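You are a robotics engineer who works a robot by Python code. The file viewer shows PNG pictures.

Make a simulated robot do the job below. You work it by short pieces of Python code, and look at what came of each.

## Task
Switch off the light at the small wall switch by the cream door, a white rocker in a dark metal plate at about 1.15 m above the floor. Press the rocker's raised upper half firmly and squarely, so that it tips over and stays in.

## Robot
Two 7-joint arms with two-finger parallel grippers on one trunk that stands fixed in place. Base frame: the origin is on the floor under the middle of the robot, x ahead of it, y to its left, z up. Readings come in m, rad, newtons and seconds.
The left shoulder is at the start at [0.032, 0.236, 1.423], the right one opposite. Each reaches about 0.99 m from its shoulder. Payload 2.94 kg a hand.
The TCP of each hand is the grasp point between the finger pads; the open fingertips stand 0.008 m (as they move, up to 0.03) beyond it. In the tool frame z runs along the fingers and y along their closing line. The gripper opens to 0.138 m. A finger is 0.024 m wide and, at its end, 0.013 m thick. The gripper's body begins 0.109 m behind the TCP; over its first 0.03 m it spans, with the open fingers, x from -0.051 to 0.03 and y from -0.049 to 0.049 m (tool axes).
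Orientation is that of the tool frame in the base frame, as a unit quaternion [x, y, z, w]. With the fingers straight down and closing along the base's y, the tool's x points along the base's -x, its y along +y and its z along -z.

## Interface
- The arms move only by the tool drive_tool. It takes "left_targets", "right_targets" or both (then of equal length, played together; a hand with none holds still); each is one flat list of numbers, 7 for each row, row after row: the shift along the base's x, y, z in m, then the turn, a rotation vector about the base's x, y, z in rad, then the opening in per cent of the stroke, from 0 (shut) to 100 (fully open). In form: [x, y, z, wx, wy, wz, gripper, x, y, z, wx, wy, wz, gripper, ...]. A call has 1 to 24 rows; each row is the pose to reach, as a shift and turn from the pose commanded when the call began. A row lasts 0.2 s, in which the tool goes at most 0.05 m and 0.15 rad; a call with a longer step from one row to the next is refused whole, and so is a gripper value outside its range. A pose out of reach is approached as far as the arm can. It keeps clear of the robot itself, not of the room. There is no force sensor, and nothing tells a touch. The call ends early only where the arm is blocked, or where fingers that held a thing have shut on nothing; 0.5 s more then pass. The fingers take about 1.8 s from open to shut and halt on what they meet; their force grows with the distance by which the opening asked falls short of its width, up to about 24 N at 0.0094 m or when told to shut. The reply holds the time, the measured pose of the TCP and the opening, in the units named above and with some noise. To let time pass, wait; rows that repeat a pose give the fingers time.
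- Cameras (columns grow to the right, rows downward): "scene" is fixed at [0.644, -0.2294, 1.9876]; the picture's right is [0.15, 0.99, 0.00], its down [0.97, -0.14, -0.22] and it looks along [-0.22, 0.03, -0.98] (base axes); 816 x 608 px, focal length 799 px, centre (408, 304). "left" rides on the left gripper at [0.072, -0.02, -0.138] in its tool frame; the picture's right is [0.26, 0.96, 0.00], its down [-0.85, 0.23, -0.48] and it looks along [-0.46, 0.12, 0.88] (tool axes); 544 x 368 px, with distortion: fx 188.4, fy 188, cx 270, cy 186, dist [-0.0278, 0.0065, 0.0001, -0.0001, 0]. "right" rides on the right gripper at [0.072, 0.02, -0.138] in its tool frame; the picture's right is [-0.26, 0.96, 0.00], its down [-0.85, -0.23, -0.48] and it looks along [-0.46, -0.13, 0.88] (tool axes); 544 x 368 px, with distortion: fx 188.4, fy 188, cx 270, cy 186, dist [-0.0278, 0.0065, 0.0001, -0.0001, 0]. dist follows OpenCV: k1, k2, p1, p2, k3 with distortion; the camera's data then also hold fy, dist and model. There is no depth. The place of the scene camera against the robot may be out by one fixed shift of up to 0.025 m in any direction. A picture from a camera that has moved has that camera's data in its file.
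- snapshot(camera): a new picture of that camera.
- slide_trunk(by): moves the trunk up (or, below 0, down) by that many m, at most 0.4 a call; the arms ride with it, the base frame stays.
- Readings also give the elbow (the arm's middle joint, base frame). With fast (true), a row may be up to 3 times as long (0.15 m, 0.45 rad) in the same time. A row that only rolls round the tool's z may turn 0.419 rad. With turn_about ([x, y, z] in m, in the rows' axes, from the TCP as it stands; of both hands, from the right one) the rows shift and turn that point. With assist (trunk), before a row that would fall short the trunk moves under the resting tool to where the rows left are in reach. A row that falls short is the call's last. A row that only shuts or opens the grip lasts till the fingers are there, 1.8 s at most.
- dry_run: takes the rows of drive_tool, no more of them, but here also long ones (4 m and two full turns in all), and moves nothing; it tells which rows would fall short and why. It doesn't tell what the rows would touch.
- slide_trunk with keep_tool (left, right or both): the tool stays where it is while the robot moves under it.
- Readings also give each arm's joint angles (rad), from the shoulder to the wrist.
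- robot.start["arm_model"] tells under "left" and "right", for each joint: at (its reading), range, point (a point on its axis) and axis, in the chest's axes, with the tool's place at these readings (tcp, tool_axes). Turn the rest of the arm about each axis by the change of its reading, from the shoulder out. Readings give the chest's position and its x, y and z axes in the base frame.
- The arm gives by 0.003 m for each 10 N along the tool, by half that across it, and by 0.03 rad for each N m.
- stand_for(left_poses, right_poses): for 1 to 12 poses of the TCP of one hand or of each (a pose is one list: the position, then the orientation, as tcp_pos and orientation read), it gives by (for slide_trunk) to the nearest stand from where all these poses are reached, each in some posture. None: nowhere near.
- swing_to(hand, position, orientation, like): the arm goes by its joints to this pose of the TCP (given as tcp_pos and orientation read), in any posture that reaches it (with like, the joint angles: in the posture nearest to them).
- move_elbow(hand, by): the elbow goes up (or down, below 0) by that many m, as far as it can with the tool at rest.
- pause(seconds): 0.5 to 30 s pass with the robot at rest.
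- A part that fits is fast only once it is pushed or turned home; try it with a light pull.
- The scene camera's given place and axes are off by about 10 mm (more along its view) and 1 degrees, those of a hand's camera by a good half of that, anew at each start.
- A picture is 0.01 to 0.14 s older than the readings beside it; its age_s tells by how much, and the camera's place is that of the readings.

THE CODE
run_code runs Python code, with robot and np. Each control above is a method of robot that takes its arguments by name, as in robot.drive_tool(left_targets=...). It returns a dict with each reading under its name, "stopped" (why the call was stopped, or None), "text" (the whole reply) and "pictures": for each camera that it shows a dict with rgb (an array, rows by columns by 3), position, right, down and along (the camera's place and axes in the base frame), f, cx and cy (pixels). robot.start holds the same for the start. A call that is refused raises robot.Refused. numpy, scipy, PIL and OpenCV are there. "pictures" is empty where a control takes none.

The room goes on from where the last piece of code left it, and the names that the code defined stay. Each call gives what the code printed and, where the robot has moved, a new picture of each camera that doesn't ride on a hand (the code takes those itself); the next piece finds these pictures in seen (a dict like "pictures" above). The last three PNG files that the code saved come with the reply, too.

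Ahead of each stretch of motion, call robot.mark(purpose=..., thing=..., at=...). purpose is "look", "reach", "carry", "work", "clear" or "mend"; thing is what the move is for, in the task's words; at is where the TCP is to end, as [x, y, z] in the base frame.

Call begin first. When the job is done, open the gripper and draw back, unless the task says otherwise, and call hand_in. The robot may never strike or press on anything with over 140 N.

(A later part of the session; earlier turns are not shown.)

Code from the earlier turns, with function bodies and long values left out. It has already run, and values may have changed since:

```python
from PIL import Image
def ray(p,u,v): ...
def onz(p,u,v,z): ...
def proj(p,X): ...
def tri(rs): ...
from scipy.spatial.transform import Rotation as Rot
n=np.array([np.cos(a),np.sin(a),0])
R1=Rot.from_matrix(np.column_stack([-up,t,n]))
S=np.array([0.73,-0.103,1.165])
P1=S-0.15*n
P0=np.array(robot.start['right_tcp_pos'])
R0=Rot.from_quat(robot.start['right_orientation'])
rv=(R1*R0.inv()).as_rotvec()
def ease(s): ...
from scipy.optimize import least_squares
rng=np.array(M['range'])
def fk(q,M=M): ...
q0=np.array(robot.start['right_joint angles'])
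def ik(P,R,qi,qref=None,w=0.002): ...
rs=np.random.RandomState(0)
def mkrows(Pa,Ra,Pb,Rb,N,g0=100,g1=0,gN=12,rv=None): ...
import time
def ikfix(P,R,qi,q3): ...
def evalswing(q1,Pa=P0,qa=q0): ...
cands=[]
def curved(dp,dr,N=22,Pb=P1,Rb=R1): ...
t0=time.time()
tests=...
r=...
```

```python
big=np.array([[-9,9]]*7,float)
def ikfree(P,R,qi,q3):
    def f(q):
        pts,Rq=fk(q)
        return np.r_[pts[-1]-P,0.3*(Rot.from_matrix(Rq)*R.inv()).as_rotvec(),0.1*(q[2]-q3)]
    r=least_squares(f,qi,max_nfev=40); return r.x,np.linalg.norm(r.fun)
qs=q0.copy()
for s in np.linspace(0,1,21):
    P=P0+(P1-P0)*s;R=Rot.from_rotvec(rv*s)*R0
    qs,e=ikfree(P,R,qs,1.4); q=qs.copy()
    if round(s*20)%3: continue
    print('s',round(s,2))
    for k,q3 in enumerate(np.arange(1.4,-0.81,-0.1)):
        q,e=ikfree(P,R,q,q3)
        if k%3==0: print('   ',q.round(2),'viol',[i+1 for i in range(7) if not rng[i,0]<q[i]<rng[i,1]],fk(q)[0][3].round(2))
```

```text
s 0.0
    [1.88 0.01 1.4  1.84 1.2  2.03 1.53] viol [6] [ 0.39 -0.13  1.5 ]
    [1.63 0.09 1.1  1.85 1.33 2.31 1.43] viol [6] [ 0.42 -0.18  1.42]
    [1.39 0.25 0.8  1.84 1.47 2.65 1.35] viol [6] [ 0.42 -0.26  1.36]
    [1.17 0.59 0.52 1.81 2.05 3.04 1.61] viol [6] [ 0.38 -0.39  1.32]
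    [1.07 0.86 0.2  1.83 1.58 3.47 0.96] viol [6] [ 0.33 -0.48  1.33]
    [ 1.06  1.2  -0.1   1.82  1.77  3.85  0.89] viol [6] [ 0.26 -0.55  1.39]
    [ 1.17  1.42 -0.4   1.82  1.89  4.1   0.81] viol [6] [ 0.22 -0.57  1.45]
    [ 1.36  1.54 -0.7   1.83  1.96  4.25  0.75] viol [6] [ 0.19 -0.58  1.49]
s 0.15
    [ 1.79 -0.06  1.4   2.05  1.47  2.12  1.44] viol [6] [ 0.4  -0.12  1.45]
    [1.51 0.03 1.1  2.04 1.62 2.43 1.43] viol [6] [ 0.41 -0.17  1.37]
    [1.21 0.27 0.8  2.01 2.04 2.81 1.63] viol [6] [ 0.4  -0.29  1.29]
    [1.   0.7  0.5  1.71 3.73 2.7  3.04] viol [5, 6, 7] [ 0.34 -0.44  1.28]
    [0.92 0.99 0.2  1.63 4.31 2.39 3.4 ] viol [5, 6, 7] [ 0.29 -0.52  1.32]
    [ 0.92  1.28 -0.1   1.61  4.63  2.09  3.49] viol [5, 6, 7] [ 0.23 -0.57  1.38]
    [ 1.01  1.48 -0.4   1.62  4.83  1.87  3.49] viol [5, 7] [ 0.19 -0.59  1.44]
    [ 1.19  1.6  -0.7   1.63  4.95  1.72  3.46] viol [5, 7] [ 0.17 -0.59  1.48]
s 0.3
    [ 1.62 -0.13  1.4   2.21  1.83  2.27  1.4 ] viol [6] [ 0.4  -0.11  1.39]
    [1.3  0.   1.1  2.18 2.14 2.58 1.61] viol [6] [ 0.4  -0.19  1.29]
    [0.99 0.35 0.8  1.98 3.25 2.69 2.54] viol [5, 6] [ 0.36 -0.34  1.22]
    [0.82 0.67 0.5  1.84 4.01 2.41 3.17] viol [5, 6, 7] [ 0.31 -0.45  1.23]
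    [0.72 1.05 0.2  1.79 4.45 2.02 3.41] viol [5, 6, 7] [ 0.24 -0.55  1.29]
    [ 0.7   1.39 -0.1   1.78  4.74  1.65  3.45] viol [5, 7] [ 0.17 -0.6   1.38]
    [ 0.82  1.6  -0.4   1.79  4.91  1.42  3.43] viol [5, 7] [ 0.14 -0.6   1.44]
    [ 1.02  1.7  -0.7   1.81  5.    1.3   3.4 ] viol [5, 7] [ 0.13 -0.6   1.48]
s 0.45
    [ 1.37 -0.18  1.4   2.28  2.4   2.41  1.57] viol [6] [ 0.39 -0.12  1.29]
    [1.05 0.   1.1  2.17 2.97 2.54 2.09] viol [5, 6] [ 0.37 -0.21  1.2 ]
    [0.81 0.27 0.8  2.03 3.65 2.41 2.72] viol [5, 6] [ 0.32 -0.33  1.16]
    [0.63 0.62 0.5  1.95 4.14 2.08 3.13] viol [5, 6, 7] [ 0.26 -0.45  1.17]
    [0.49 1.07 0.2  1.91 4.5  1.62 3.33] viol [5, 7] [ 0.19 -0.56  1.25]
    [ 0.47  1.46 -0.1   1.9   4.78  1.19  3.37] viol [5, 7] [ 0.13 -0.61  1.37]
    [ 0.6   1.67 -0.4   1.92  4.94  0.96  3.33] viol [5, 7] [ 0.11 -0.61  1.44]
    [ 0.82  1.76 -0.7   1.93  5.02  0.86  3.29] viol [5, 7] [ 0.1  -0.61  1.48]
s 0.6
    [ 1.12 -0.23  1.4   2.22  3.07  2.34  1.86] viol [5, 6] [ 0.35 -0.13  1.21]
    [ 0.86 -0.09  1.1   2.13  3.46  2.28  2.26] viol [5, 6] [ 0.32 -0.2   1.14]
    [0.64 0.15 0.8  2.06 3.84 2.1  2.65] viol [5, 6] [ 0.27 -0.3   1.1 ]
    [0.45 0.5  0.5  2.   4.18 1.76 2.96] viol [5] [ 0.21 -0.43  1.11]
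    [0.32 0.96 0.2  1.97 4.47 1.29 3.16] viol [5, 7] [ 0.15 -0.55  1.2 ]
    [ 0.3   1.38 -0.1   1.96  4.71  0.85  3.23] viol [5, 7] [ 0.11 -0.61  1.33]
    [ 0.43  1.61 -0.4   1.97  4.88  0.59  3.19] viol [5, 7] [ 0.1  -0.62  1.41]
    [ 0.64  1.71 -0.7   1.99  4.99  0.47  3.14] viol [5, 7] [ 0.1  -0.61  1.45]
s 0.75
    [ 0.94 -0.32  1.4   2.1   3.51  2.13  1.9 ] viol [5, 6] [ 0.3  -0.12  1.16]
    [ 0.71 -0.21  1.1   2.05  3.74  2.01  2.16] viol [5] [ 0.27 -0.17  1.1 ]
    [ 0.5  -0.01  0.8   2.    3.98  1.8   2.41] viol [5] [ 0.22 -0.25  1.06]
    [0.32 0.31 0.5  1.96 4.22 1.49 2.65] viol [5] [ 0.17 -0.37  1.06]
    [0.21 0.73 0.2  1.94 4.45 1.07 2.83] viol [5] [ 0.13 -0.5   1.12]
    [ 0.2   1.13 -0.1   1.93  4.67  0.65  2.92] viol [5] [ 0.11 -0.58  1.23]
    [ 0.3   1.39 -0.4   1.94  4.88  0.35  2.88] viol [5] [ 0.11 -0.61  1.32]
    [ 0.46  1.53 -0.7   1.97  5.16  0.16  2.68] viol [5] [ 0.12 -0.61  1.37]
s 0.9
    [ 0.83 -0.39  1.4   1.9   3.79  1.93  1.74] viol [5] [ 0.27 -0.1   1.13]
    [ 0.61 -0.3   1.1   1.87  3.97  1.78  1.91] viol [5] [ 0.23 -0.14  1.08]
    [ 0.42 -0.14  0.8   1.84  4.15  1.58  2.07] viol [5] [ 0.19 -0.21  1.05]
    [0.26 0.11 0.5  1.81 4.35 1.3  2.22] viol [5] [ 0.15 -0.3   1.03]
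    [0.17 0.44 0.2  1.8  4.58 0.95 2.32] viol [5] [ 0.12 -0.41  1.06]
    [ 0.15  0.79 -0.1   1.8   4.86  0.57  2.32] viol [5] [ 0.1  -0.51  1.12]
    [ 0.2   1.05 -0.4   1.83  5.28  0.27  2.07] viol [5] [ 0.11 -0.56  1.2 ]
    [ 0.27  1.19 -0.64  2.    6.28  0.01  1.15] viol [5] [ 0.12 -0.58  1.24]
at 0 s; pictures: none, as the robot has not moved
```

```python
from scipy.optimize import minimize
def swingstats(qm,K=13):
    F=[fk(q0+(qm-q0)*s) for s in np.linspace(0,1,K)]
    tc=np.array([f[0][-1] for f in F]); Rs=Rot.from_matrix(np.array([f[1] for f in F]))
    L=np.linalg.norm(np.diff(tc,axis=0),axis=1).sum(); A=(Rs[1:]*Rs[:-1].inv()).magnitude().sum()
    d=tc[-1]-tc[0]; s=np.clip((tc-tc[0])@d/(d@d),0,1); dev=np.linalg.norm(tc-tc[0]-s[:,None]*d,axis=1).max()
    sink=min(tc[0,2],tc[-1,2])-tc[:,2].min()
    return L,A,dev,sink,(0.452-tc@n).min(),tc[-1],Rs[-1]
def cost(qm,Rb):
    L,A,dev,sink,wall,Pm,Rm=swingstats(qm)
    return L+np.linalg.norm(P1-Pm)+0.12*(A+(Rb*Rm.inv()).magnitude())+10*max(0,dev-0.15)+10*max(0,sink-0.03)+10*max(0,0.25-wall)
out={}
t0=time.time()
for roll in [0,90,180]:
    Rb=R1*Rot.from_euler('z',roll,degrees=True)
    b=[(l+0.2,h-0.2) for l,h in rng]; b[5]=(-1.8,-0.45)
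    for qi in [[0.6,0,0.9,2.2,1.2,-0.6,1.0],[1.3,0,1.3,2.2,1.2,-0.5,1.5]]:
        r=minimize(cost,qi,args=(Rb,),bounds=b,method='SLSQP',options=dict(maxiter=50))
        L,A,dev,sink,wall,Pm,Rm=swingstats(r.x)
        print(roll,round(r.fun,3),r.x.round(2),np.round([L,A,dev,sink,wall],3),Pm,Rm.as_matrix()[:,2],'rest',round(np.linalg.norm(P1-Pm),3),round((Rb*Rm.inv()).magnitude(),2),'elbow',fk(r.x)[0][3])
        out[(roll,qi[0])]=r.x
print(time.time()-t0)
```

```text
0 1.204 [ 1.77 -0.2   2.37  1.43  2.02 -0.45  1.91] [0.412 1.748 0.074 0.    0.25 ] [ 0.7771 -0.4981  1.2758] [ 0.4565 -0.8888 -0.0394] rest 0.346 1.96 elbow [ 0.3819 -0.0739  1.3997]
0 1.176 [ 1.82 -0.2   2.37  1.76  1.76 -0.45  2.13] [0.32  1.697 0.047 0.    0.389] [ 0.6601 -0.577   1.2927] [ 0.2938 -0.9556  0.0244] rest 0.392 2.17 elbow [ 0.379  -0.0683  1.4179]
90 1.262 [ 1.86 -0.2   2.37  1.93  1.6  -0.45  0.9 ] [0.288 1.84  0.035 0.01  0.424] [ 0.5956 -0.6029  1.3072] [ 0.2217 -0.9739  0.048 ] rest 0.42 2.77 elbow [ 0.3759 -0.0638  1.4325]
90 1.245 [ 1.82 -0.2   2.37  1.75  1.82 -0.45  2.5 ] [0.317 1.848 0.04  0.    0.392] [ 0.6572 -0.5786  1.2965] [ 0.2752 -0.9612  0.0201] rest 0.394 2.6 elbow [ 0.3788 -0.0681  1.4187]
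180 1.188 [ 1.85 -0.2   2.37  1.87  1.63 -0.45  1.22] [0.301 1.717 0.044 0.007 0.424] [ 0.6215 -0.5931  1.3021] [ 0.2588 -0.965   0.0424] rest 0.408 2.27 elbow [ 0.3769 -0.0652  1.4282]
180 1.188 [ 1.85 -0.2   2.37  1.87  1.63 -0.45  1.22] [0.301 1.717 0.044 0.007 0.424] [ 0.6216 -0.593   1.3021] [ 0.2589 -0.965   0.0423] rest 0.408 2.27 elbow [ 0.3769 -0.0652  1.4281]
1.946413278579712
at 0 s; pictures: none, as the robot has not moved
```

```python
def seg(qa,qb,K=13):
    F=[fk(qa+(qb-qa)*s) for s in np.linspace(0,1,K)]
    tc=np.array([f[0][-1] for f in F]); Rs=Rot.from_matrix(np.array([f[1] for f in F]))
    L=np.linalg.norm(np.diff(tc,axis=0),axis=1).sum(); A=(Rs[1:]*Rs[:-1].inv()).magnitude().sum()
    d=tc[-1]-tc[0]; s=np.clip((tc-tc[0])@d/(d@d),0,1); dev=np.linalg.norm(tc-tc[0]-s[:,None]*d,axis=1).max()
    sink=min(tc[0,2],tc[-1,2])-tc[:,2].min()
    return np.array([L,A,dev,sink,(0.452-tc@n).min()])
t0=time.time(); out2=[]
for roll,q1,ev in cands:
    if q1[4]<-0.2 or abs(q1[6]-1.5)>2.4: continue
    def c2(qm):
        c=0
        for a_,b_ in ((q0,qm),(qm,q1)):
            L,A,dev,sink,wall=seg(a_,b_); c+=L+0.12*A+10*max(0,dev-0.15)+10*max(0,sink-0.03)+0.05*np.linalg.norm(a_-b_)
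        return c
    b=[(l+0.15,h-0.15) for l,h in rng]; b[5]=(-1.8,-0.45)
    r=minimize(c2,[0.6,0,0.9,2.2,1.2,-0.6,1.0],bounds=b,method='SLSQP',options=dict(maxiter=60))
    pts,Rm=fk(r.x); out2.append((roll,q1,r.x))
    Rb=R1*Rot.from_euler('z',roll,degrees=True)
    print(len(out2)-1,roll,round(r.fun,3),'q1',q1.round(2),'qm',r.x.round(2),'\n   ',seg(q0,r.x).round(3),seg(r.x,q1).round(3),pts[-1],Rm[:,2],'elb',pts[3],round((Rb*Rot.from_matrix(Rm).inv()).magnitude(),2))
print(time.time()-t0)
```

```text
0 0 1.992 q1 [ 0.24  0.98 -0.6   1.87  0.05  0.17  0.86] qm [ 0.64 -0.25  1.04  1.75  2.33 -0.45  0.16] 
    [0.468 2.937 0.15  0.    0.355] [0.513 2.758 0.15  0.    0.143] [ 0.6472 -0.5158  1.3326] [ 0.5013 -0.5345  0.6806] elb [ 0.2461 -0.1576  1.0884] 2.57
1 0 1.906 q1 [ 0.14  0.77 -0.2   2.04  1.52 -0.4  -0.64] qm [ 0.51 -0.22  0.97  1.85  2.44 -0.45 -0.18] 
    [0.465 3.151 0.15  0.    0.4  ] [0.511 2.321 0.15  0.    0.15 ] [ 0.595  -0.5271  1.3374] [ 0.4678 -0.5055  0.7251] elb [ 0.2106 -0.1743  1.0621] 2.29
2 0 1.801 q1 [ 0.16  0.23  0.2   2.04  1.31 -0.99 -0.77] qm [ 0.5  -0.25  1.04  1.93  2.12 -0.45 -0.16] 
    [0.456 3.281 0.15  0.    0.424] [0.446 2.126 0.104 0.    0.156] [ 0.5823 -0.5481  1.3129] [ 0.5281 -0.4947  0.6903] elb [ 0.2061 -0.166   1.0617] 2.11
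3 90 1.79 q1 [ 0.14  0.77 -0.2   2.04  1.52 -0.4   0.93] qm [ 0.46 -0.21  0.95  1.86  2.49 -0.45  0.73] 
    [0.467 2.711 0.15  0.    0.412] [0.508 1.932 0.15  0.    0.15 ] [ 0.5833 -0.5331  1.3277] [ 0.4701 -0.5051  0.7239] elb [ 0.1973 -0.1816  1.0537] 1.93
4 90 1.68 q1 [ 0.16  0.23  0.2   2.04  1.31 -0.99  0.8 ] qm [ 0.55 -0.25  1.07  1.88  2.07 -0.45  0.84] 
    [0.458 2.775 0.15  0.    0.413] [0.447 1.816 0.106 0.    0.156] [ 0.6014 -0.5523  1.3021] [ 0.5469 -0.5106  0.6636] elb [ 0.2191 -0.164   1.0694] 1.81
5 90 1.66 q1 [ 0.36 -0.19  0.6   2.04  1.1  -1.47  0.62] qm [ 0.61 -0.25  1.1   1.86  2.02 -0.45  0.68] 
    [0.457 2.833 0.15  0.    0.403] [0.425 1.758 0.086 0.    0.156] [ 0.616  -0.5526  1.3115] [ 0.5441 -0.5178  0.6603] elb [ 0.2358 -0.1609  1.0804] 1.75
6 180 1.744 q1 [ 0.14  0.77 -0.2   2.04  1.52 -0.4   2.5 ] qm [ 0.45 -0.21  0.96  1.84  2.48 -0.45  1.66] 
    [0.469 2.541 0.15  0.    0.411] [0.506 1.698 0.15  0.    0.151] [ 0.5879 -0.536   1.3152] [ 0.4877 -0.5085  0.7098] elb [ 0.1953 -0.1831  1.0524] 1.67
7 180 1.641 q1 [ 0.16  0.23  0.2   2.04  1.31 -0.99  2.37] qm [ 0.7  -0.25  1.12  1.74  2.14 -0.45  1.74] 
    [0.463 2.482 0.15  0.    0.358] [0.443 1.717 0.103 0.    0.156] [ 0.6608 -0.5335  1.3194] [ 0.5346 -0.5447  0.6463] elb [ 0.2619 -0.1548  1.1008] 1.67
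8 180 1.61 q1 [ 0.36 -0.19  0.6   2.04  1.1  -1.47  2.19] qm [ 0.62 -0.25  1.15  1.84  1.91 -0.45  1.89] 
    [0.459 2.552 0.15  0.    0.414] [0.43  1.632 0.085 0.    0.156] [ 0.6185 -0.5706  1.2821] [ 0.5787 -0.5412  0.6102] elb [ 0.2383 -0.161   1.0821] 1.61
9 -90 2.14 q1 [ 0.24  0.98 -0.6   1.87  0.05  0.18 -0.71] qm [ 0.59 -0.25  1.    1.78  2.41 -0.45 -0.54] 
    [0.468 3.348 0.15  0.    0.365] [0.503 3.52  0.15  0.    0.143] [ 0.631  -0.5136  1.3348] [ 0.485  -0.5306  0.6953] elb [ 0.2336 -0.1599  1.0793] 3.1
11.465101718902588
at 0 s; pictures: none, as the robot has not moved
```

```python
qm=np.array([0.56,-0.2,1.05,1.86,2.05,-0.5,1.8])
print(seg(q0,qm,25))
pts,Rm=fk(qm); Rm=Rot.from_matrix(Rm); Pm=pts[-1]; print(Pm,pts[3])
Rb=R1*Rot.from_euler('z',180,degrees=True)
if seg(q0,qm,25)[2]<0.19:
    robot.mark(purpose='reach',thing='wall switch rocker',at=[float(x) for x in P1])
    try:
        r=robot.swing_to(hand='right',position=[float(x) for x in Pm],orientation=[float(x) for x in Rm.as_quat()],like=[float(x) for x in qm])
        print(r['text'])
        Pc=np.array(r['right_tcp_pos']);Rc=Rot.from_quat(r['right_orientation'])
        print(robot.dry_run(right_targets=mkrows(Pc,Rc,P1,Rb,16)+list(S-Pc)+list((Rb*Rc.inv()).as_rotvec())+[0])['text'])
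    except robot.Refused as e: print('refused',e)
```

```text
[0.4853 2.6735 0.1654 0.     0.4027]
[ 0.6107 -0.547   1.3271] [ 0.2271 -0.1817  1.0699]
refused it found no way there; nothing moved
at 0 s; pictures: scene
```

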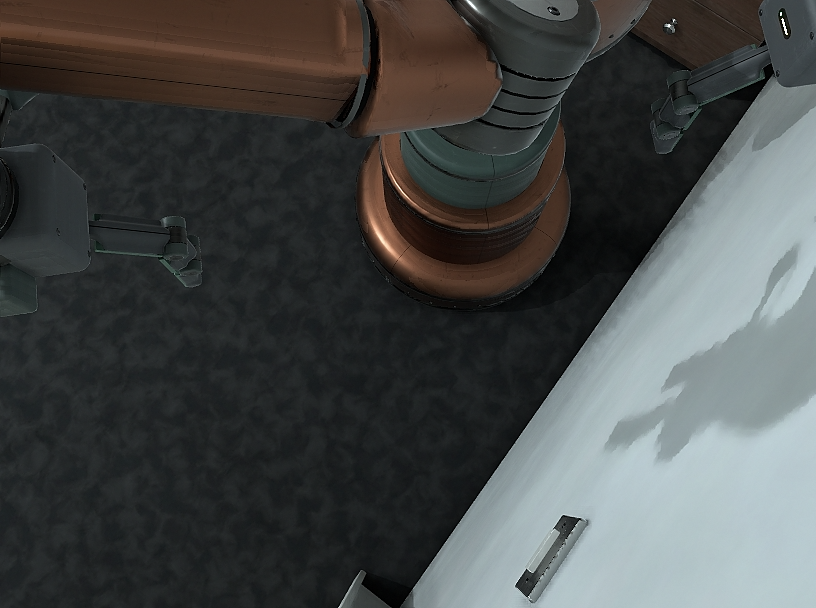

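```python
roll,q1,_=out2[7]
var=[]
for q2min in [0.0,0.15,0.3]:
  for dmax in [0.15,0.11]:
    def c2(qm):
        c=0
        for a_,b_,dm in ((q0,qm,dmax),(qm,q1,0.17)):
            L,A,dev,sink,wall=seg(a_,b_); c+=L+0.12*A+10*max(0,dev-dm)+10*max(0,sink-0.02)+0.05*np.linalg.norm(a_-b_)
        return c
    b=[(l+0.15,h-0.15) for l,h in rng]; b[5]=(-1.8,-0.4); b[1]=(q2min,2)
    r=minimize(c2,[0.6,q2min,0.9,2.0,2.0,-0.6,1.7],bounds=b,method='SLSQP',options=dict(maxiter=60))
    pts,Rm_=fk(r.x); var.append(r.x)
    print(len(var)-1,round(r.fun,3),'qm',r.x.round(2),'\n   ',seg(q0,r.x).round(3),seg(r.x,q1).round(3),pts[-1],Rm_[:,2],'elb',pts[3],round((Rb*Rot.from_matrix(Rm_).inv()).magnitude(),2))
for s in np.linspace(0,1,11):
    pts,R=fk(q0+(var[2]-q0)*s); print(pts[-1],pts[5],pts[3])
```

```text
0 1.705 qm [ 0.52  0.    0.95  1.63  2.35 -0.4   1.7 ] 
    [0.506 2.575 0.15  0.    0.406] [0.462 1.596 0.089 0.    0.156] [ 0.6536 -0.5944  1.3083] [ 0.5816 -0.4702  0.6639] elb [ 0.2302 -0.2558  1.0653] 1.57
1 1.729 qm [ 0.76  0.    1.14  1.54  2.18 -0.4   1.72] 
    [0.468 2.451 0.11  0.    0.417] [0.528 1.73  0.1   0.    0.156] [ 0.6793 -0.6367  1.3457] [ 0.5112 -0.5726  0.641 ] elb [ 0.2968 -0.243   1.1159] 1.69
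2 1.768 qm [ 0.6   0.15  0.93  1.41  2.45 -0.4   1.67] 
    [0.539 2.541 0.15  0.    0.391] [0.488 1.596 0.079 0.    0.156] [ 0.706  -0.6265  1.3124] [ 0.6172 -0.4634  0.636 ] elb [ 0.259  -0.3057  1.0902] 1.57
3 1.803 qm [ 0.69  0.16  1.19  1.35  2.15 -0.52  1.74] 
    [0.513 2.513 0.11  0.    0.424] [0.556 1.617 0.089 0.    0.156] [ 0.6754 -0.703   1.2901] [ 0.5763 -0.5283  0.6237] elb [ 0.2833 -0.306   1.11  ] 1.6
4 1.815 qm [ 0.35  0.3   0.8   1.52  2.71 -0.4   1.55] 
    [0.557 2.687 0.15  0.    0.424] [0.498 1.471 0.067 0.    0.156] [ 0.6279 -0.6537  1.3235] [ 0.6186 -0.3706  0.6929] elb [ 0.1787 -0.3709  1.0616] 1.44
5 1.853 qm [ 0.8   0.3   1.06  1.21  2.3  -0.43  1.74] 
    [0.53  2.519 0.11  0.004 0.424] [0.58  1.643 0.073 0.    0.156] [ 0.7298 -0.6994  1.3936] [ 0.5566 -0.4942  0.6679] elb [ 0.3177 -0.3458  1.1578] 1.62
[ 0.4759 -0.4408  1.4036] [ 0.4757 -0.4411  1.6606] [ 0.3917 -0.1301  1.5031]
[ 0.5013 -0.5241  1.3844] [ 0.5036 -0.4487  1.6301] [ 0.4058 -0.1486  1.4594]
[ 0.5296 -0.5986  1.3805] [ 0.5293 -0.4558  1.5942] [ 0.4138 -0.1676  1.4141]
[ 0.5621 -0.6586  1.3871] [ 0.5521 -0.4625  1.5529] [ 0.4155 -0.1867  1.3681]
[ 0.5984 -0.7004  1.3979] [ 0.5709 -0.469   1.5063] [ 0.4108 -0.2058  1.3222]
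[ 0.6363 -0.7226  1.4066] [ 0.5848 -0.4755  1.4548] [ 0.3998 -0.2246  1.2771]
[ 0.6721 -0.7262  1.4082] [ 0.5927 -0.4819  1.3988] [ 0.3826 -0.2428  1.2336]
[ 0.7011 -0.7139  1.3995] [ 0.5937 -0.4884  1.3391] [ 0.3596 -0.2602  1.1925]
[ 0.7187 -0.6901  1.3796] [ 0.5869 -0.4948  1.2768] [ 0.331  -0.2766  1.1545]
[ 0.7211 -0.6594  1.3497] [ 0.5716 -0.5012  1.2129] [ 0.2972 -0.2919  1.1202]
[ 0.706  -0.6265  1.3124] [ 0.5475 -0.5074  1.1489] [ 0.259  -0.3057  1.0902]
at 0 s; pictures: none, as the robot has not moved
```

```python
def tryswing(qm):
    pts,Rm=fk(qm); Rm=Rot.from_matrix(Rm); Pm=pts[-1]
    robot.mark(purpose='reach',thing='wall switch rocker',at=[float(x) for x in Pm])
    try:
        r=robot.swing_to(hand='right',position=[float(x) for x in Pm],orientation=[float(x) for x in Rm.as_quat()],like=[float(x) for x in qm])
        print(r['text'])
        Pc=np.array(r['right_tcp_pos']);Rc=Rot.from_quat(r['right_orientation'])
        print(robot.dry_run(right_targets=mkrows(Pc,Rc,P1,Rb,16)+list(S-Pc)+list((Rb*Rc.inv()).as_rotvec())+[0])['text'])
        return r
    except robot.Refused as e: print('refused',e)
r=tryswing(var[2])
```

```text
refused it found no way there; nothing moved
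at 0 s; pictures: scene
```

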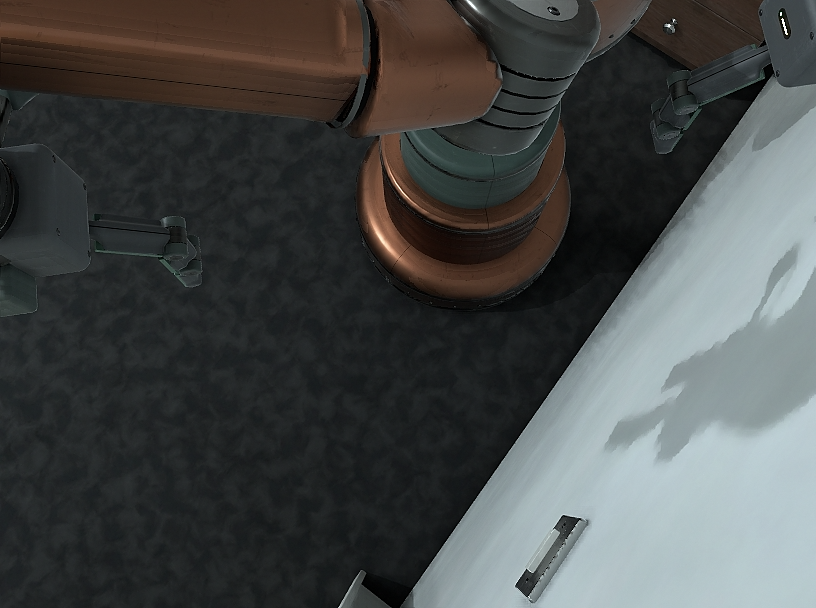

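```python
def jrows(qs_,Ns):
    poses=[]
    for (qa,qb),N in zip(zip(qs_[:-1],qs_[1:]),Ns):
        for i in range(1,N+1):
            pts,R=fk(qa+(qb-qa)*i/N); poses.append((pts[-1],Rot.from_matrix(R)))
    return poses
def torows(poses,Pa,Ra,g=None):
    rows=[]
    for i,(P,R) in enumerate(poses): rows+=list(P-Pa)+list((R*Ra.inv()).as_rotvec())+[0 if g is None else g[i]]
    return [float(x) for x in rows]
for nm,qm_ in [('a',qm)]+[(i,v) for i,v in enumerate(var)]+list(out.items()):
    poses=jrows([q0,qm_,q1],[13,10])+[(S,Rb)]
    print(nm,robot.dry_run(right_targets=torows(poses,P0,R0))['text'][:260])
```

```text
a right hand would fall short: row 18, 19, 20, 21, 22, 23, 24 (row 18: joint 3, 6 at its end (1 is at the shoulder); short by 0.012 m and 2.007 rad; another posture of the arm reaches the last pose; with assist the robot looks for a place from which the rows are
0 right hand would fall short: row 18, 19, 20, 21, 22, 23, 24 (row 18: joint 3, 6 at its end (1 is at the shoulder); short by 0.016 m and 2.199 rad; another posture of the arm reaches the last pose; with assist the robot looks for a place from which the rows are
1 right hand would fall short: row 19, 20, 21, 22, 23, 24 (row 19: joint 6, 7 at its end (1 is at the shoulder); short by 0.019 m and 2.251 rad; another posture of the arm reaches the last pose; with assist the robot looks for a place from which the rows are in 
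2 right hand would fall short: row 18, 19, 20, 21, 22, 23, 24 (row 18: the arm is stretched; short by 0.022 m and 2.758 rad; another posture of the arm reaches the last pose; with assist the robot looks for a place from which the rows are in reach)
3 right hand would fall short: row 18, 19, 20, 21, 22, 23, 24 (row 18: the arm is stretched; short by 0.027 m and 2.985 rad; another posture of the arm reaches the last pose; with assist the robot looks for a place from which the rows are in reach)
4 right hand would fall short: row 18, 19, 20, 21, 22, 23, 24 (row 18: joint 3, 6 at its end (1 is at the shoulder); short by 0.016 m and 2.059 rad; another posture of the arm reaches the last pose; with assist the robot looks for a place from which the rows are
5 right hand would fall short: row 18, 19, 20, 21, 22, 23, 24 (row 18: the arm is stretched; short by 0.032 m and 3.211 rad; another posture of the arm reaches the last pose; with assist the robot looks for a place from which the rows are in reach)
(0, 0.6) right hand would fall short: row 20, 21, 22, 23, 24 (row 20: joint 6 at its end (1 is at the shoulder); short by 0.047 m and 3.142 rad; another posture of the arm reaches the last pose; with assist the robot looks for a place from which the rows are in reach)
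(0, 1.3) right hand would fall short: row 20, 21, 22, 23, 24 (row 20: joint 6 at its end (1 is at the shoulder); short by 0.051 m and 3.072 rad; another posture of the arm reaches the last pose; with assist the robot looks for a place from which the rows are in reach)
(90, 0.6) right hand would fall short: row 20 (row 20: joint 3, 5 at its end (1 is at the shoulder); short by 0.072 m and 4.084 rad; another posture of the arm reaches the last pose; with assist the robot looks for a place from which the rows are in reach)
(90, 1.3) right hand would fall short: row 21, 22, 23, 24 (row 21: joint 6, 7 at its end (1 is at the shoulder); short by 0.045 m and 2.269 rad; another posture of the arm reaches the last pose; with assist the robot looks for a place from which the rows are in reach)
(180, 0.6) right hand would fall short: row 20, 21, 22, 23, 24 (row 20: joint 2, 7 at its end (1 is at the shoulder); short by 0.09 m and 5.201 rad; another posture of the arm reaches the last pose; with assist the robot looks for a place from which the rows are in reach
(180, 1.3) right hand would fall short: row 20, 21, 22, 23, 24 (row 20: joint 2, 7 at its end (1 is at the shoulder); short by 0.09 m and 5.201 rad; another posture of the arm reaches the last pose; with assist the robot looks for a place from which the rows are in reach
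at 0 s; pictures: scene
```

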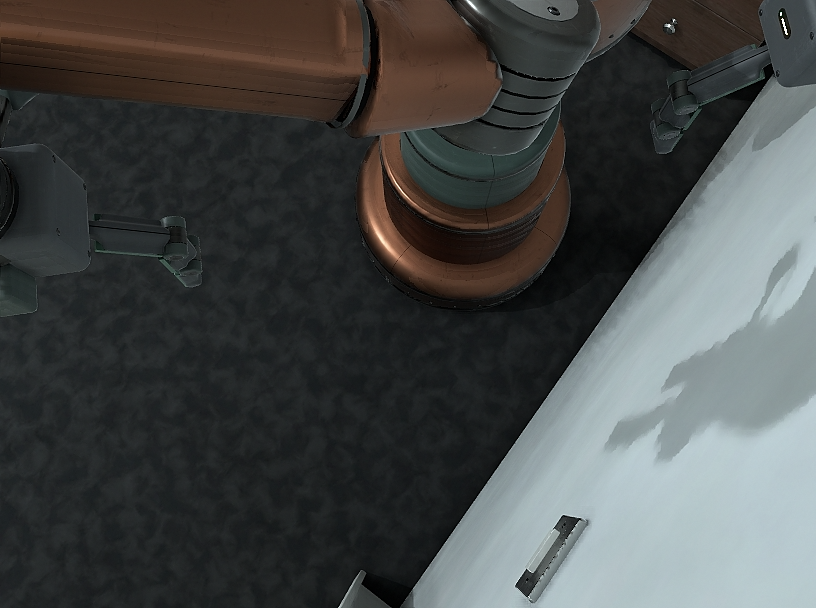

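```python
def torows(poses,Pa,Ra,g=None):
    rows=[];prev=np.zeros(3)
    for i,(P,R) in enumerate(poses):
        v=(R*Ra.inv()).as_rotvec(); m=np.linalg.norm(v)
        if m>1e-6:
            v2=v*(1-2*np.pi/m)
            if np.linalg.norm(v2-prev)<np.linalg.norm(v-prev): v=v2
        prev=v
        rows+=list(P-Pa)+list(v)+[0 if g is None else g[i]]
    return [float(x) for x in rows]
for nm,qm_ in [('a',qm)]+[(i,v) for i,v in enumerate(var)]+list(out.items()):
    poses=jrows([q0,qm_,q1],[13,10])+[(S,Rb)]
    try: print(nm,robot.dry_run(right_targets=torows(poses,P0,R0))['text'][:200])
    except robot.Refused as e: print(nm,'ref',e)
```

```text
a every row is in reach
0 every row is in reach
1 every row is in reach
2 every row is in reach
3 every row is in reach
4 every row is in reach
5 every row is in reach
(0, 0.6) right hand would fall short: row 23, 24 (row 23: the arm would meet the robot's body; short by 0.097 m and 0.297 rad; another posture of the arm reaches the last pose; with assist the robot looks for 
(0, 1.3) every row is in reach
(90, 0.6) every row is in reach
(90, 1.3) every row is in reach
(180, 0.6) every row is in reach
(180, 1.3) every row is in reach
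at 0 s; pictures: scene
```

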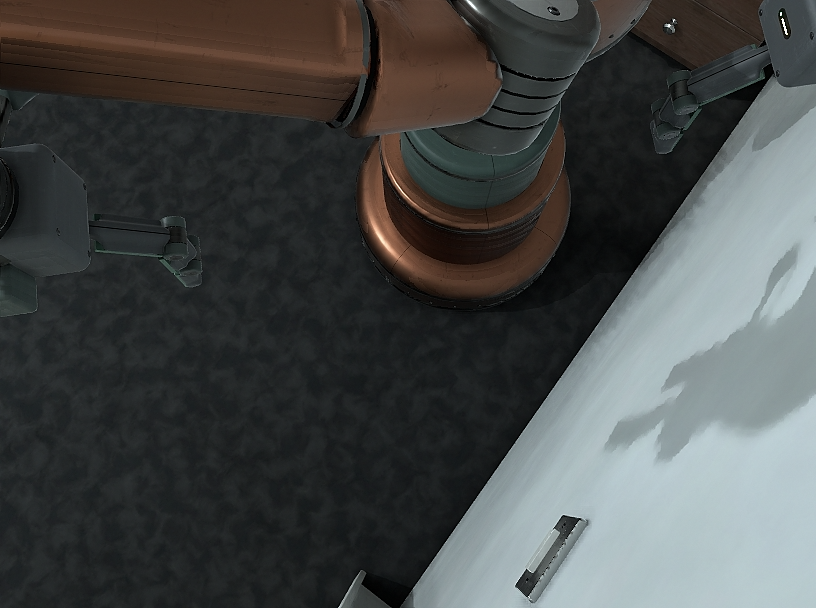

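```python
def curve(dp,dr,Pb,Rb_):
    rv_=(Rb_*R0.inv()).as_rotvec()
    def f(s):
        b=4*s*(1-s)
        return P0+(Pb-P0)*s+b*dp, Rot.from_rotvec(b*dr)*Rot.from_rotvec(rv_*s)*R0
    return f
def length(f,K=60):
    ps_=[f(s) for s in np.linspace(0,1,K+1)]
    dl=np.array([np.linalg.norm(b[0]-a[0]) for a,b in zip(ps_[:-1],ps_[1:])]); da=np.array([(b[1]*a[1].inv()).magnitude() for a,b in zip(ps_[:-1],ps_[1:])])
    return dl,da
def ok(f,Rb_):
    poses=[f(s) for s in np.linspace(0,1,24)[1:]]+[(S,Rb_)]
    return robot.dry_run(right_targets=torows(poses,P0,R0))['text']
t0=time.time(); found={}
for roll in [180,90,0]:
  Rb_=R1*Rot.from_euler('z',roll,degrees=True)
  for nm,qm_ in [('v1',var[1]),('o',out[(180,1.3)]),('o0',out[(0,1.3)])]:
    pts,Rm_=fk(qm_); Pd,Rd=curve(np.zeros(3),np.zeros(3),P1,Rb_)(0.5)
    dp=pts[-1]-Pd
    z0=Rd.as_matrix()[:,2]; z1=Rm_[:,2]; ax=np.cross(z0,z1); dr=ax/np.linalg.norm(ax)*np.arccos(z0@z1)
    for k in [1.0,0.8,0.6,0.4]:
        f=curve(k*dp,k*dr,P1,Rb_); dl,da=length(f); tx=ok(f,Rb_); found[(roll,nm,k)]=(k*dp,k*dr)
        print(roll,nm,k,round(dl.sum(),2),round(da.sum(),2),tx[tx.find('(')+1:][:70])
print(time.time()-t0)
```

```text
180 v1 1.0 0.79 5.77 row 7: joint 3, 5 at its end (1 is at the shoulder); short by 0.02 m a
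180 v1 0.8 0.67 4.88 row 8: joint 3, 5 at its end (1 is at the shoulder); short by 0.005 m 
180 v1 0.6 0.56 4.05 row 11: joint 3, 5, 6 at its end (1 is at the shoulder); short by 0.00
180 v1 0.4 0.46 3.32 row 12: joint 3, 6 at its end (1 is at the shoulder); short by 0.004 m
180 o 1.0 0.68 5.72 row 6: joint 7 at its end (1 is at the shoulder); short by 0.014 m and
180 o 0.8 0.59 4.86 row 8: joint 2, 7 at its end (1 is at the shoulder); short by 0.005 m 
180 o 0.6 0.5 4.06 row 20: joint 3, 7 at its end (1 is at the shoulder); short by 0.009 m
180 o 0.4 0.43 3.34 row 20: joint 3, 7 at its end (1 is at the shoulder); short by 0.023 m
180 o0 1.0 0.68 5.67 row 6: joint 7 at its end (1 is at the shoulder); short by 0.022 m and
180 o0 0.8 0.59 4.83 row 8: joint 7 at its end (1 is at the shoulder); short by 0.016 m and
180 o0 0.6 0.5 4.03 row 20: joint 3, 7 at its end (1 is at the shoulder); short by 0.015 m
180 o0 0.4 0.43 3.33 row 20: joint 3, 7 at its end (1 is at the shoulder); short by 0.026 m
90 v1 1.0 0.79 4.84 row 6: joint 3, 5 at its end (1 is at the shoulder); short by 0.025 m 
90 v1 0.8 0.67 4.03 row 7: joint 3, 5 at its end (1 is at the shoulder); short by 0.009 m 
90 v1 0.6 0.56 3.24 row 10: joint 3, 5 at its end (1 is at the shoulder); short by 0.015 m
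90 v1 0.4 0.46 2.52 row 15: joint 3, 5, 6 at its end (1 is at the shoulder); short by 0.01
90 o 1.0 0.68 4.69 row 8: joint 7 at its end (1 is at the shoulder); short by 0.016 m and
90 o 0.8 0.59 3.91 row 16: joint 5 at its end (1 is at the shoulder); short by 0.005 m an
90 o 0.6 0.5 3.17 row 22: joint 3, 5 at its end (1 is at the shoulder); short by 0.038 m
90 o 0.4 0.43 2.49 row 21: joint 3, 6 at its end (1 is at the shoulder); short by 0.007 m
90 o0 1.0 0.68 4.62 row 7: joint 7 at its end (1 is at the shoulder); short by 0.01 m and 
90 o0 0.8 0.59 3.86 row 12: the arm would meet the robot's body; short by 0.014 m and 0.07
90 o0 0.6 0.5 3.14 row 21: joint 3, 5 at its end (1 is at the shoulder); short by 0.011 m
90 o0 0.4 0.43 2.47 row 21: joint 3, 5, 6 at its end (1 is at the shoulder); short by 0.00
0 v1 1.0 0.79 4.33 row 5: joint 5 at its end (1 is at the shoulder); short by 0.012 m and
0 v1 0.8 0.67 3.63 row 6: joint 5 at its end (1 is at the shoulder); short by 0.008 m and
0 v1 0.6 0.56 2.97 row 8: joint 5 at its end (1 is at the shoulder); short by 0.011 m and
0 v1 0.4 0.46 2.37 row 11: joint 3, 5 at its end (1 is at the shoulder); short by 0.006 m
0 o 1.0 0.68 4.13 row 14: the arm would meet the robot's body; short by 0.017 m and 0.08
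0 o 0.8 0.59 3.48 row 12: joint 3, 7 at its end (1 is at the shoulder); short by 0.004 m
0 o 0.6 0.5 2.87 row 12: joint 2, 5 at its end (1 is at the shoulder); short by 0.005 m
0 o 0.4 0.43 2.32 row 16: joint 3, 5 at its end (1 is at the shoulder); short by 0.011 m
0 o0 1.0 0.68 4.06 row 11: joint 7 at its end (1 is at the shoulder); short by 0.005 m an
0 o0 0.8 0.59 3.43 row 13: joint 3, 7 at its end (1 is at the shoulder); short by 0.018 m
0 o0 0.6 0.5 2.83 row 13: joint 2, 5 at its end (1 is at the shoulder); short by 0.019 m
0 o0 0.4 0.43 2.3 row 16: joint 3, 5 at its end (1 is at the shoulder); short by 0.011 m
13.09362006187439
at 0 s; pictures: scene
```

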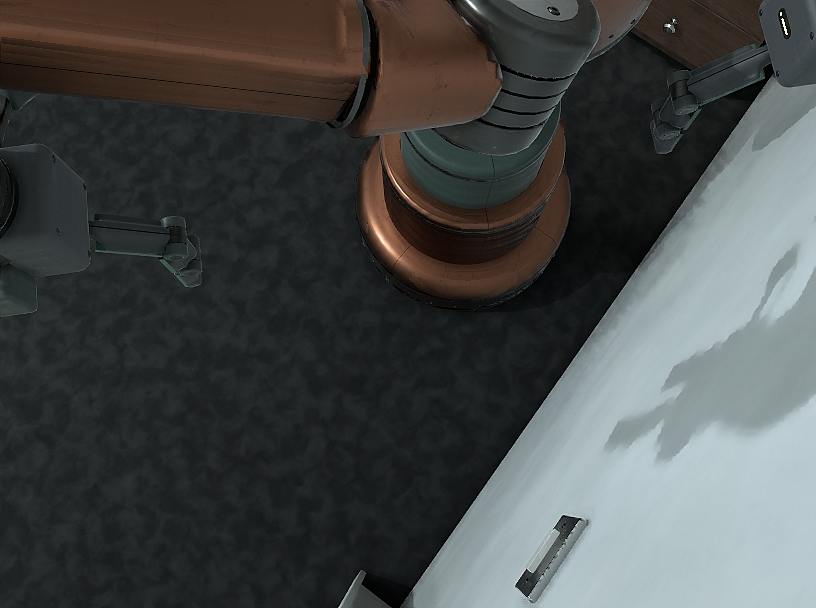

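```python
def bez(qa,c1,c2_,qb):
    return lambda s:(1-s)**3*qa+3*s*(1-s)**2*c1+3*s*s*(1-s)*c2_+s**3*qb
def posef(qf):
    def f(s):
        pts,R=fk(qf(s)); return pts[-1],Rot.from_matrix(R)
    return f
t0=time.time(); B=[]
for idx in [7,8]:
  q1_=out2[idx][1]
  for wq,q2m in [(0.05,-0.1),(0.15,-0.1),(0.3,-0.1)]:
    lo=rng[:,0]+0.15;hi=rng[:,1]-0.15;lo[1]=min(q2m,q1_[1]);hi[5]=2.02
    def c3(x):
        qf=bez(q0,x[:7],x[7:],q1_); Q=np.array([qf(s) for s in np.linspace(0,1,13)])
        F=[fk(q) for q in Q]; tc=np.array([f[0][-1] for f in F]); Rs=Rot.from_matrix(np.array([f[1] for f in F]))
        return np.linalg.norm(np.diff(tc,axis=0),axis=1).sum()+0.2*(Rs[1:]*Rs[:-1].inv()).magnitude().sum()+wq*np.sqrt(12*(np.diff(Q,axis=0)**2).sum())+10*(np.maximum(0,lo-Q)**2+np.maximum(0,Q-hi)**2).sum()
    r=minimize(c3,np.r_[(q0+2*var[1])/3,(q1_+2*var[1])/3],method='SLSQP',options=dict(maxiter=40))
    qf=bez(q0,r.x[:7].copy(),r.x[7:].copy(),q1_); f=posef(qf); dl,da=length(f); B.append(qf)
    print(len(B)-1,idx,wq,round(dl.sum(),2),round(da.sum(),2),'wall',round(min(0.452-f(s)[0]@n for s in np.linspace(0,1,30)),3),qf(.5).round(2),ok(f,Rb)[:150])
print(time.time()-t0)
```

```text
0 7 0.05 0.4 3.91 wall 0.155 [ 0.23  0.15 -0.21  2.26  1.96  1.24  1.9 ] right hand would fall short: row 7, 8, 9, 10, 11, 12, 13, 14, 15, 16, 17, 18, 19, 20, 21, 22, 23, 24 (row 7: joint 2, 3 at its end (1 is at the should
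1 7 0.15 0.44 4.02 wall 0.155 [ 0.37 -0.03  0.01  2.12  1.7   1.14  1.9 ] right hand would fall short: row 9, 10, 11, 12, 13, 14, 15, 16, 17, 18, 19, 20, 21, 22, 23, 24 (row 9: joint 2, 7 at its end (1 is at the shoulder); s
2 7 0.3 0.55 4.1 wall 0.156 [ 0.57 -0.08  0.31  1.93  1.55  0.9   1.96] every row is in reach
3 8 0.05 0.39 3.92 wall 0.156 [ 0.23 -0.08 -0.09  2.3   1.88  1.12  1.8 ] right hand would fall short: row 7, 8, 9, 10, 11, 12, 13, 14, 15, 16, 17, 18, 19, 20, 21, 22, 23, 24 (row 7: joint 2, 3 at its end (1 is at the should
4 8 0.15 0.43 4.0 wall 0.156 [ 0.35 -0.17  0.11  2.14  1.67  0.94  1.85] right hand would fall short: row 9, 10, 11, 12, 13, 14, 15, 16, 17, 18, 19, 20, 21, 22, 23, 24 (row 9: joint 2, 7 at its end (1 is at the shoulder); s
5 8 0.3 0.61 4.1 wall 0.156 [ 0.73 -0.2   0.63  1.83  1.44  0.55  1.93] every row is in reach
7.098208665847778
at 0 s; pictures: scene
```

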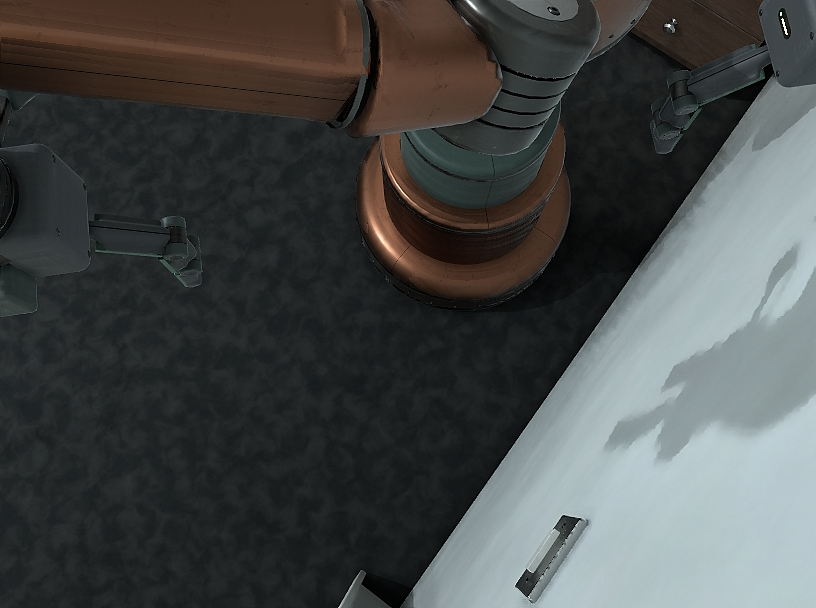

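```python
qf=B[5]; f=posef(qf)
for s in np.linspace(0,1,11):
    pts,R=fk(qf(s)); print(qf(s).round(2),pts[-1].round(3),R[:,2].round(2),'wr',pts[5].round(2),'el',pts[3].round(2))
dl,da=length(f,300); w=np.r_[0,np.cumsum(np.maximum(dl/0.05,da/0.15))]; print(w[-1])
N=34
vel=np.ones(N); vel[:2]=[.5,.8]; vel[-3:]=[.85,.6,.35]; u=np.cumsum(vel)/vel.sum()
ss=np.interp(u*w[-1],w,np.linspace(0,1,301)); path=[f(s) for s in ss]
print('max step',w[-1]/vel.sum())
g=[max(0,100*(1-(i+1)/20)) for i in range(N)]
print(robot.dry_run(right_targets=torows(path[:20],P0,R0,g))['text'])
print(robot.dry_run(right_targets=torows(path[:14]+path[15::2],P0,R0,g))['text'])
for k in range(6):
    d1=rs.normal(size=3)*0.012;d2=rs.normal(size=3)*0.04
    ff=lambda s:(f(s)[0]+4*s*(1-s)*d1,Rot.from_rotvec(4*s*(1-s)*d2)*f(s)[1])
    print(ok(ff,Rb)[:140])
A=np.array(torows(path[:20],P0,R0,g)).reshape(-1,7);print(np.linalg.norm(np.diff(A[:,3:6],axis=0),axis=1).round(3))
```

```text
[1.9  0.01 1.42 1.84 1.2  2.01 1.54] [ 0.476 -0.441  1.404] [ 0.  0. -1.] wr [ 0.48 -0.44  1.66] el [ 0.39 -0.13  1.5 ]
[ 1.65 -0.09  1.14  1.76  1.33  1.79  1.6 ] [ 0.532 -0.485  1.41 ] [-0.04 -0.5  -0.87] wr [ 0.54 -0.36  1.63] el [ 0.4  -0.12  1.41]
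[ 1.39 -0.16  0.93  1.73  1.42  1.53  1.67] [ 0.583 -0.511  1.403] [-0.02 -0.82 -0.58] wr [ 0.59 -0.3   1.55] el [ 0.39 -0.12  1.31]
[ 1.15 -0.19  0.78  1.74  1.46  1.24  1.76] [ 0.623 -0.529  1.388] [ 0.07 -0.97 -0.24] wr [ 0.61 -0.28  1.45] el [ 0.36 -0.13  1.23]
[ 0.93 -0.2   0.69  1.78  1.46  0.91  1.84] [ 0.647 -0.538  1.376] [ 0.2  -0.98  0.08] wr [ 0.6  -0.29  1.35] el [ 0.32 -0.14  1.17]
[ 0.73 -0.2   0.63  1.83  1.44  0.55  1.93] [ 0.66  -0.531  1.368] [ 0.37 -0.85  0.37] wr [ 0.56 -0.31  1.27] el [ 0.28 -0.16  1.11]
[ 0.56 -0.18  0.61  1.9   1.39  0.17  2.01] [ 0.668 -0.501  1.357] [ 0.56 -0.61  0.55] wr [ 0.52 -0.34  1.21] el [ 0.24 -0.18  1.08]
[ 0.44 -0.16  0.6   1.96  1.33 -0.22  2.08] [ 0.673 -0.447  1.331] [ 0.75 -0.29  0.6 ] wr [ 0.48 -0.37  1.18] el [ 0.2  -0.19  1.05]
[ 0.36 -0.16  0.61  2.01  1.25 -0.63  2.14] [ 0.671 -0.376  1.284] [0.87 0.07 0.48] wr [ 0.45 -0.39  1.16] el [ 0.17 -0.2   1.04]
[ 0.33 -0.16  0.61  2.04  1.17 -1.05  2.17] [ 0.656 -0.296  1.222] [0.87 0.41 0.26] wr [ 0.43 -0.4   1.16] el [ 0.16 -0.2   1.04]
[ 0.36 -0.19  0.6   2.04  1.1  -1.47  2.19] [ 0.623 -0.209  1.165] [ 0.71  0.7  -0.  ] wr [ 0.44 -0.39  1.16] el [ 0.17 -0.19  1.04]
27.30406090481658
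max step 0.8505937976578374
every row is in reach
every row is in reach
every row is in reach
every row is in reach
every row is in reach
every row is in reach
every row is in reach
every row is in reach
[0.102 0.128 0.128 0.128 0.128 0.128 0.128 0.128 0.128 0.128 0.128 0.128
 0.128 0.128 0.129 0.13  0.131 0.132 0.134]
at 0 s; pictures: scene
```

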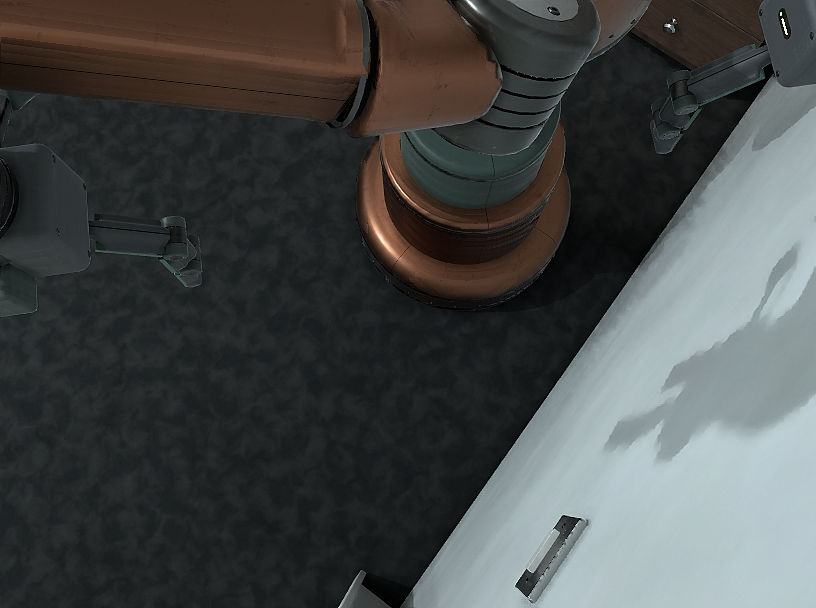

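```python
robot.mark(purpose='reach',thing='wall switch rocker',at=[float(x) for x in P1])
K=24
r=robot.drive_tool(right_targets=torows(path[:K],P0,R0,g)); print(r['text'])
Pc,Rc=path[K-1]; print(Pc,Rc.as_quat())
print(robot.dry_run(right_targets=torows(path[K:]+[(S,Rb)],Pc,Rc))['text'])
pa=robot.snapshot(camera='right')['pictures']['right']; Image.fromarray(pa['rgb']).resize((1088,736),Image.BICUBIC).save('right.png')
```

```text
time_s: 6.6
left_tcp_pos: [0.4248, 0.0758, 1.4071]
left_orientation: [-0.001, 1.0, 0.0, 0.002]
left_grip_width: 0.138
left_joint angles: [2.752, 0.85, -2.154, 1.946, 2.669, -1.203, 0.998]
left_elbow: [0.1762, 0.3148, 1.7631]
right_tcp_pos: [0.6722, -0.4296, 1.3184]
right_orientation: [0.437, -0.141, 0.885, -0.08]
right_grip_width: 0.0
right_joint angles: [0.211, 0.304, 0.227, 1.962, 1.929, 0.148, 1.822]
right_elbow: [0.1345, -0.3654, 1.043]
right joints allow a turn about the tool's z of: [2.094, -5.411]
trunk travel left (down, up): [-0.554, 0.18]
chest position: [0.0037, 0.0003, 1.3833]
chest axes: [[1.0, 0.0, -0.0092], [0.0, 1.0, 0.0004], [0.0092, -0.0004, 1.0]]
[ 0.6737 -0.4274  1.3191] [ 0.4362 -0.1423  0.8848 -0.0811]
every row is in reach
at 7 s; pictures: scene, right.png
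```

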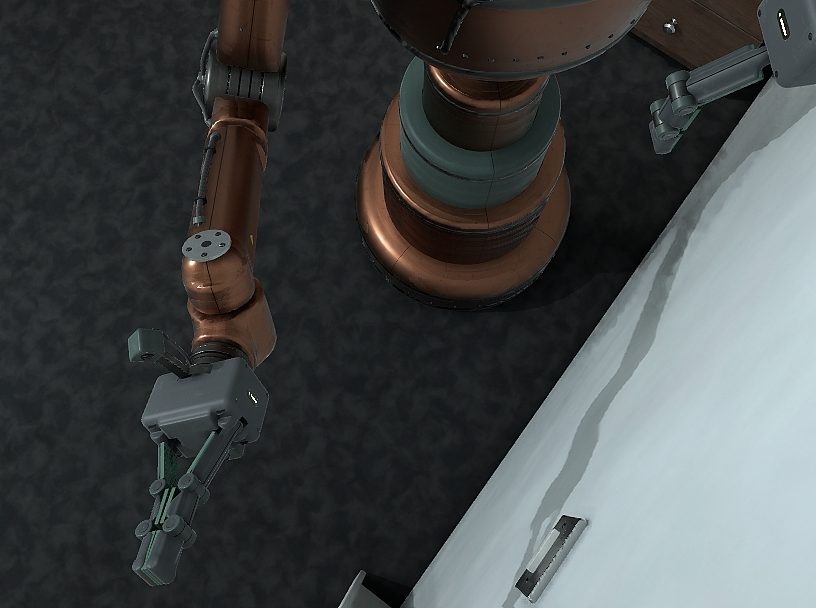

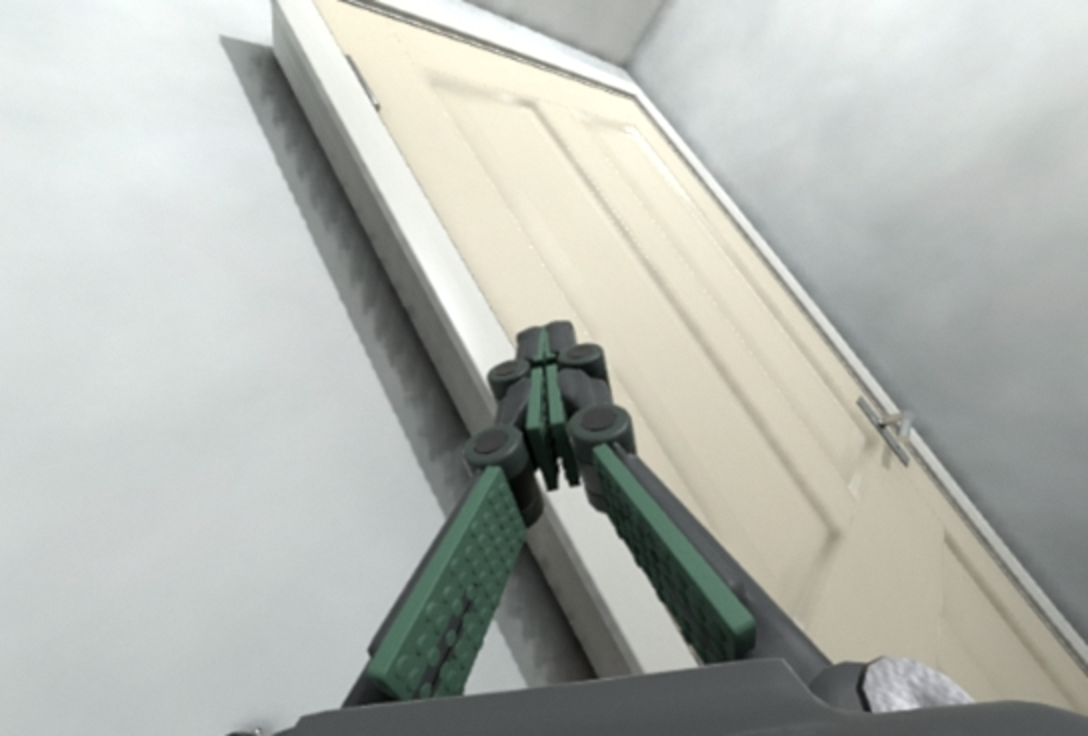

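```python
sa=seen['scene']; ra=r
r=robot.drive_tool(right_targets=torows(path[K:],Pc,Rc)); print(r['text'])
Pc,Rc=path[-1]; print(Pc,Rc.as_quat())
pb=robot.snapshot(camera='right')['pictures']['right']; rb=r; Image.fromarray(pb['rgb']).resize((1088,736),Image.BICUBIC).save('right.png')
print({k:v for k,v in pb.items() if k!='rgb'})
```

```text
time_s: 9.3
left_tcp_pos: [0.4248, 0.076, 1.4071]
left_orientation: [-0.001, 1.0, 0.0, 0.002]
left_grip_width: 0.138
left_joint angles: [2.752, 0.85, -2.154, 1.946, 2.669, -1.203, 0.998]
left_elbow: [0.1762, 0.3148, 1.7631]
right_tcp_pos: [0.6234, -0.2108, 1.1644]
right_orientation: [0.656, 0.268, 0.654, -0.266]
right_grip_width: 0.0
right_joint angles: [0.323, 1.124, -0.496, 2.002, 2.335, -0.089, 1.936]
right_elbow: [0.1391, -0.5741, 1.2322]
right joints allow a turn about the tool's z of: [1.571, -5.411]
trunk travel left (down, up): [-0.554, 0.18]
chest position: [0.0037, 0.0005, 1.3833]
chest axes: [[1.0, 0.0, -0.0092], [0.0, 1.0, 0.0003], [0.0092, -0.0003, 1.0]]
[ 0.6234 -0.2085  1.165 ] [ 0.654   0.2689  0.654  -0.2689]
{'position': array([ 0.5399, -0.3227,  1.2365]), 'right': array([ 0.6768, -0.6881, -0.2615]), 'down': array([-0.5019, -0.1715, -0.8477]), 'along': array([ 0.5385,  0.705 , -0.4615]), 'f': 188.4, 'cx': 270.0, 'cy': 186.0, 'fy': 188.0, 'dist': array([-0.0278,  0.0065,  0.0001, -0.0001,  0.    ]), 'model': 'radial', 'age_s': 0.106}
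at 9 s; pictures: scene, right.png
```

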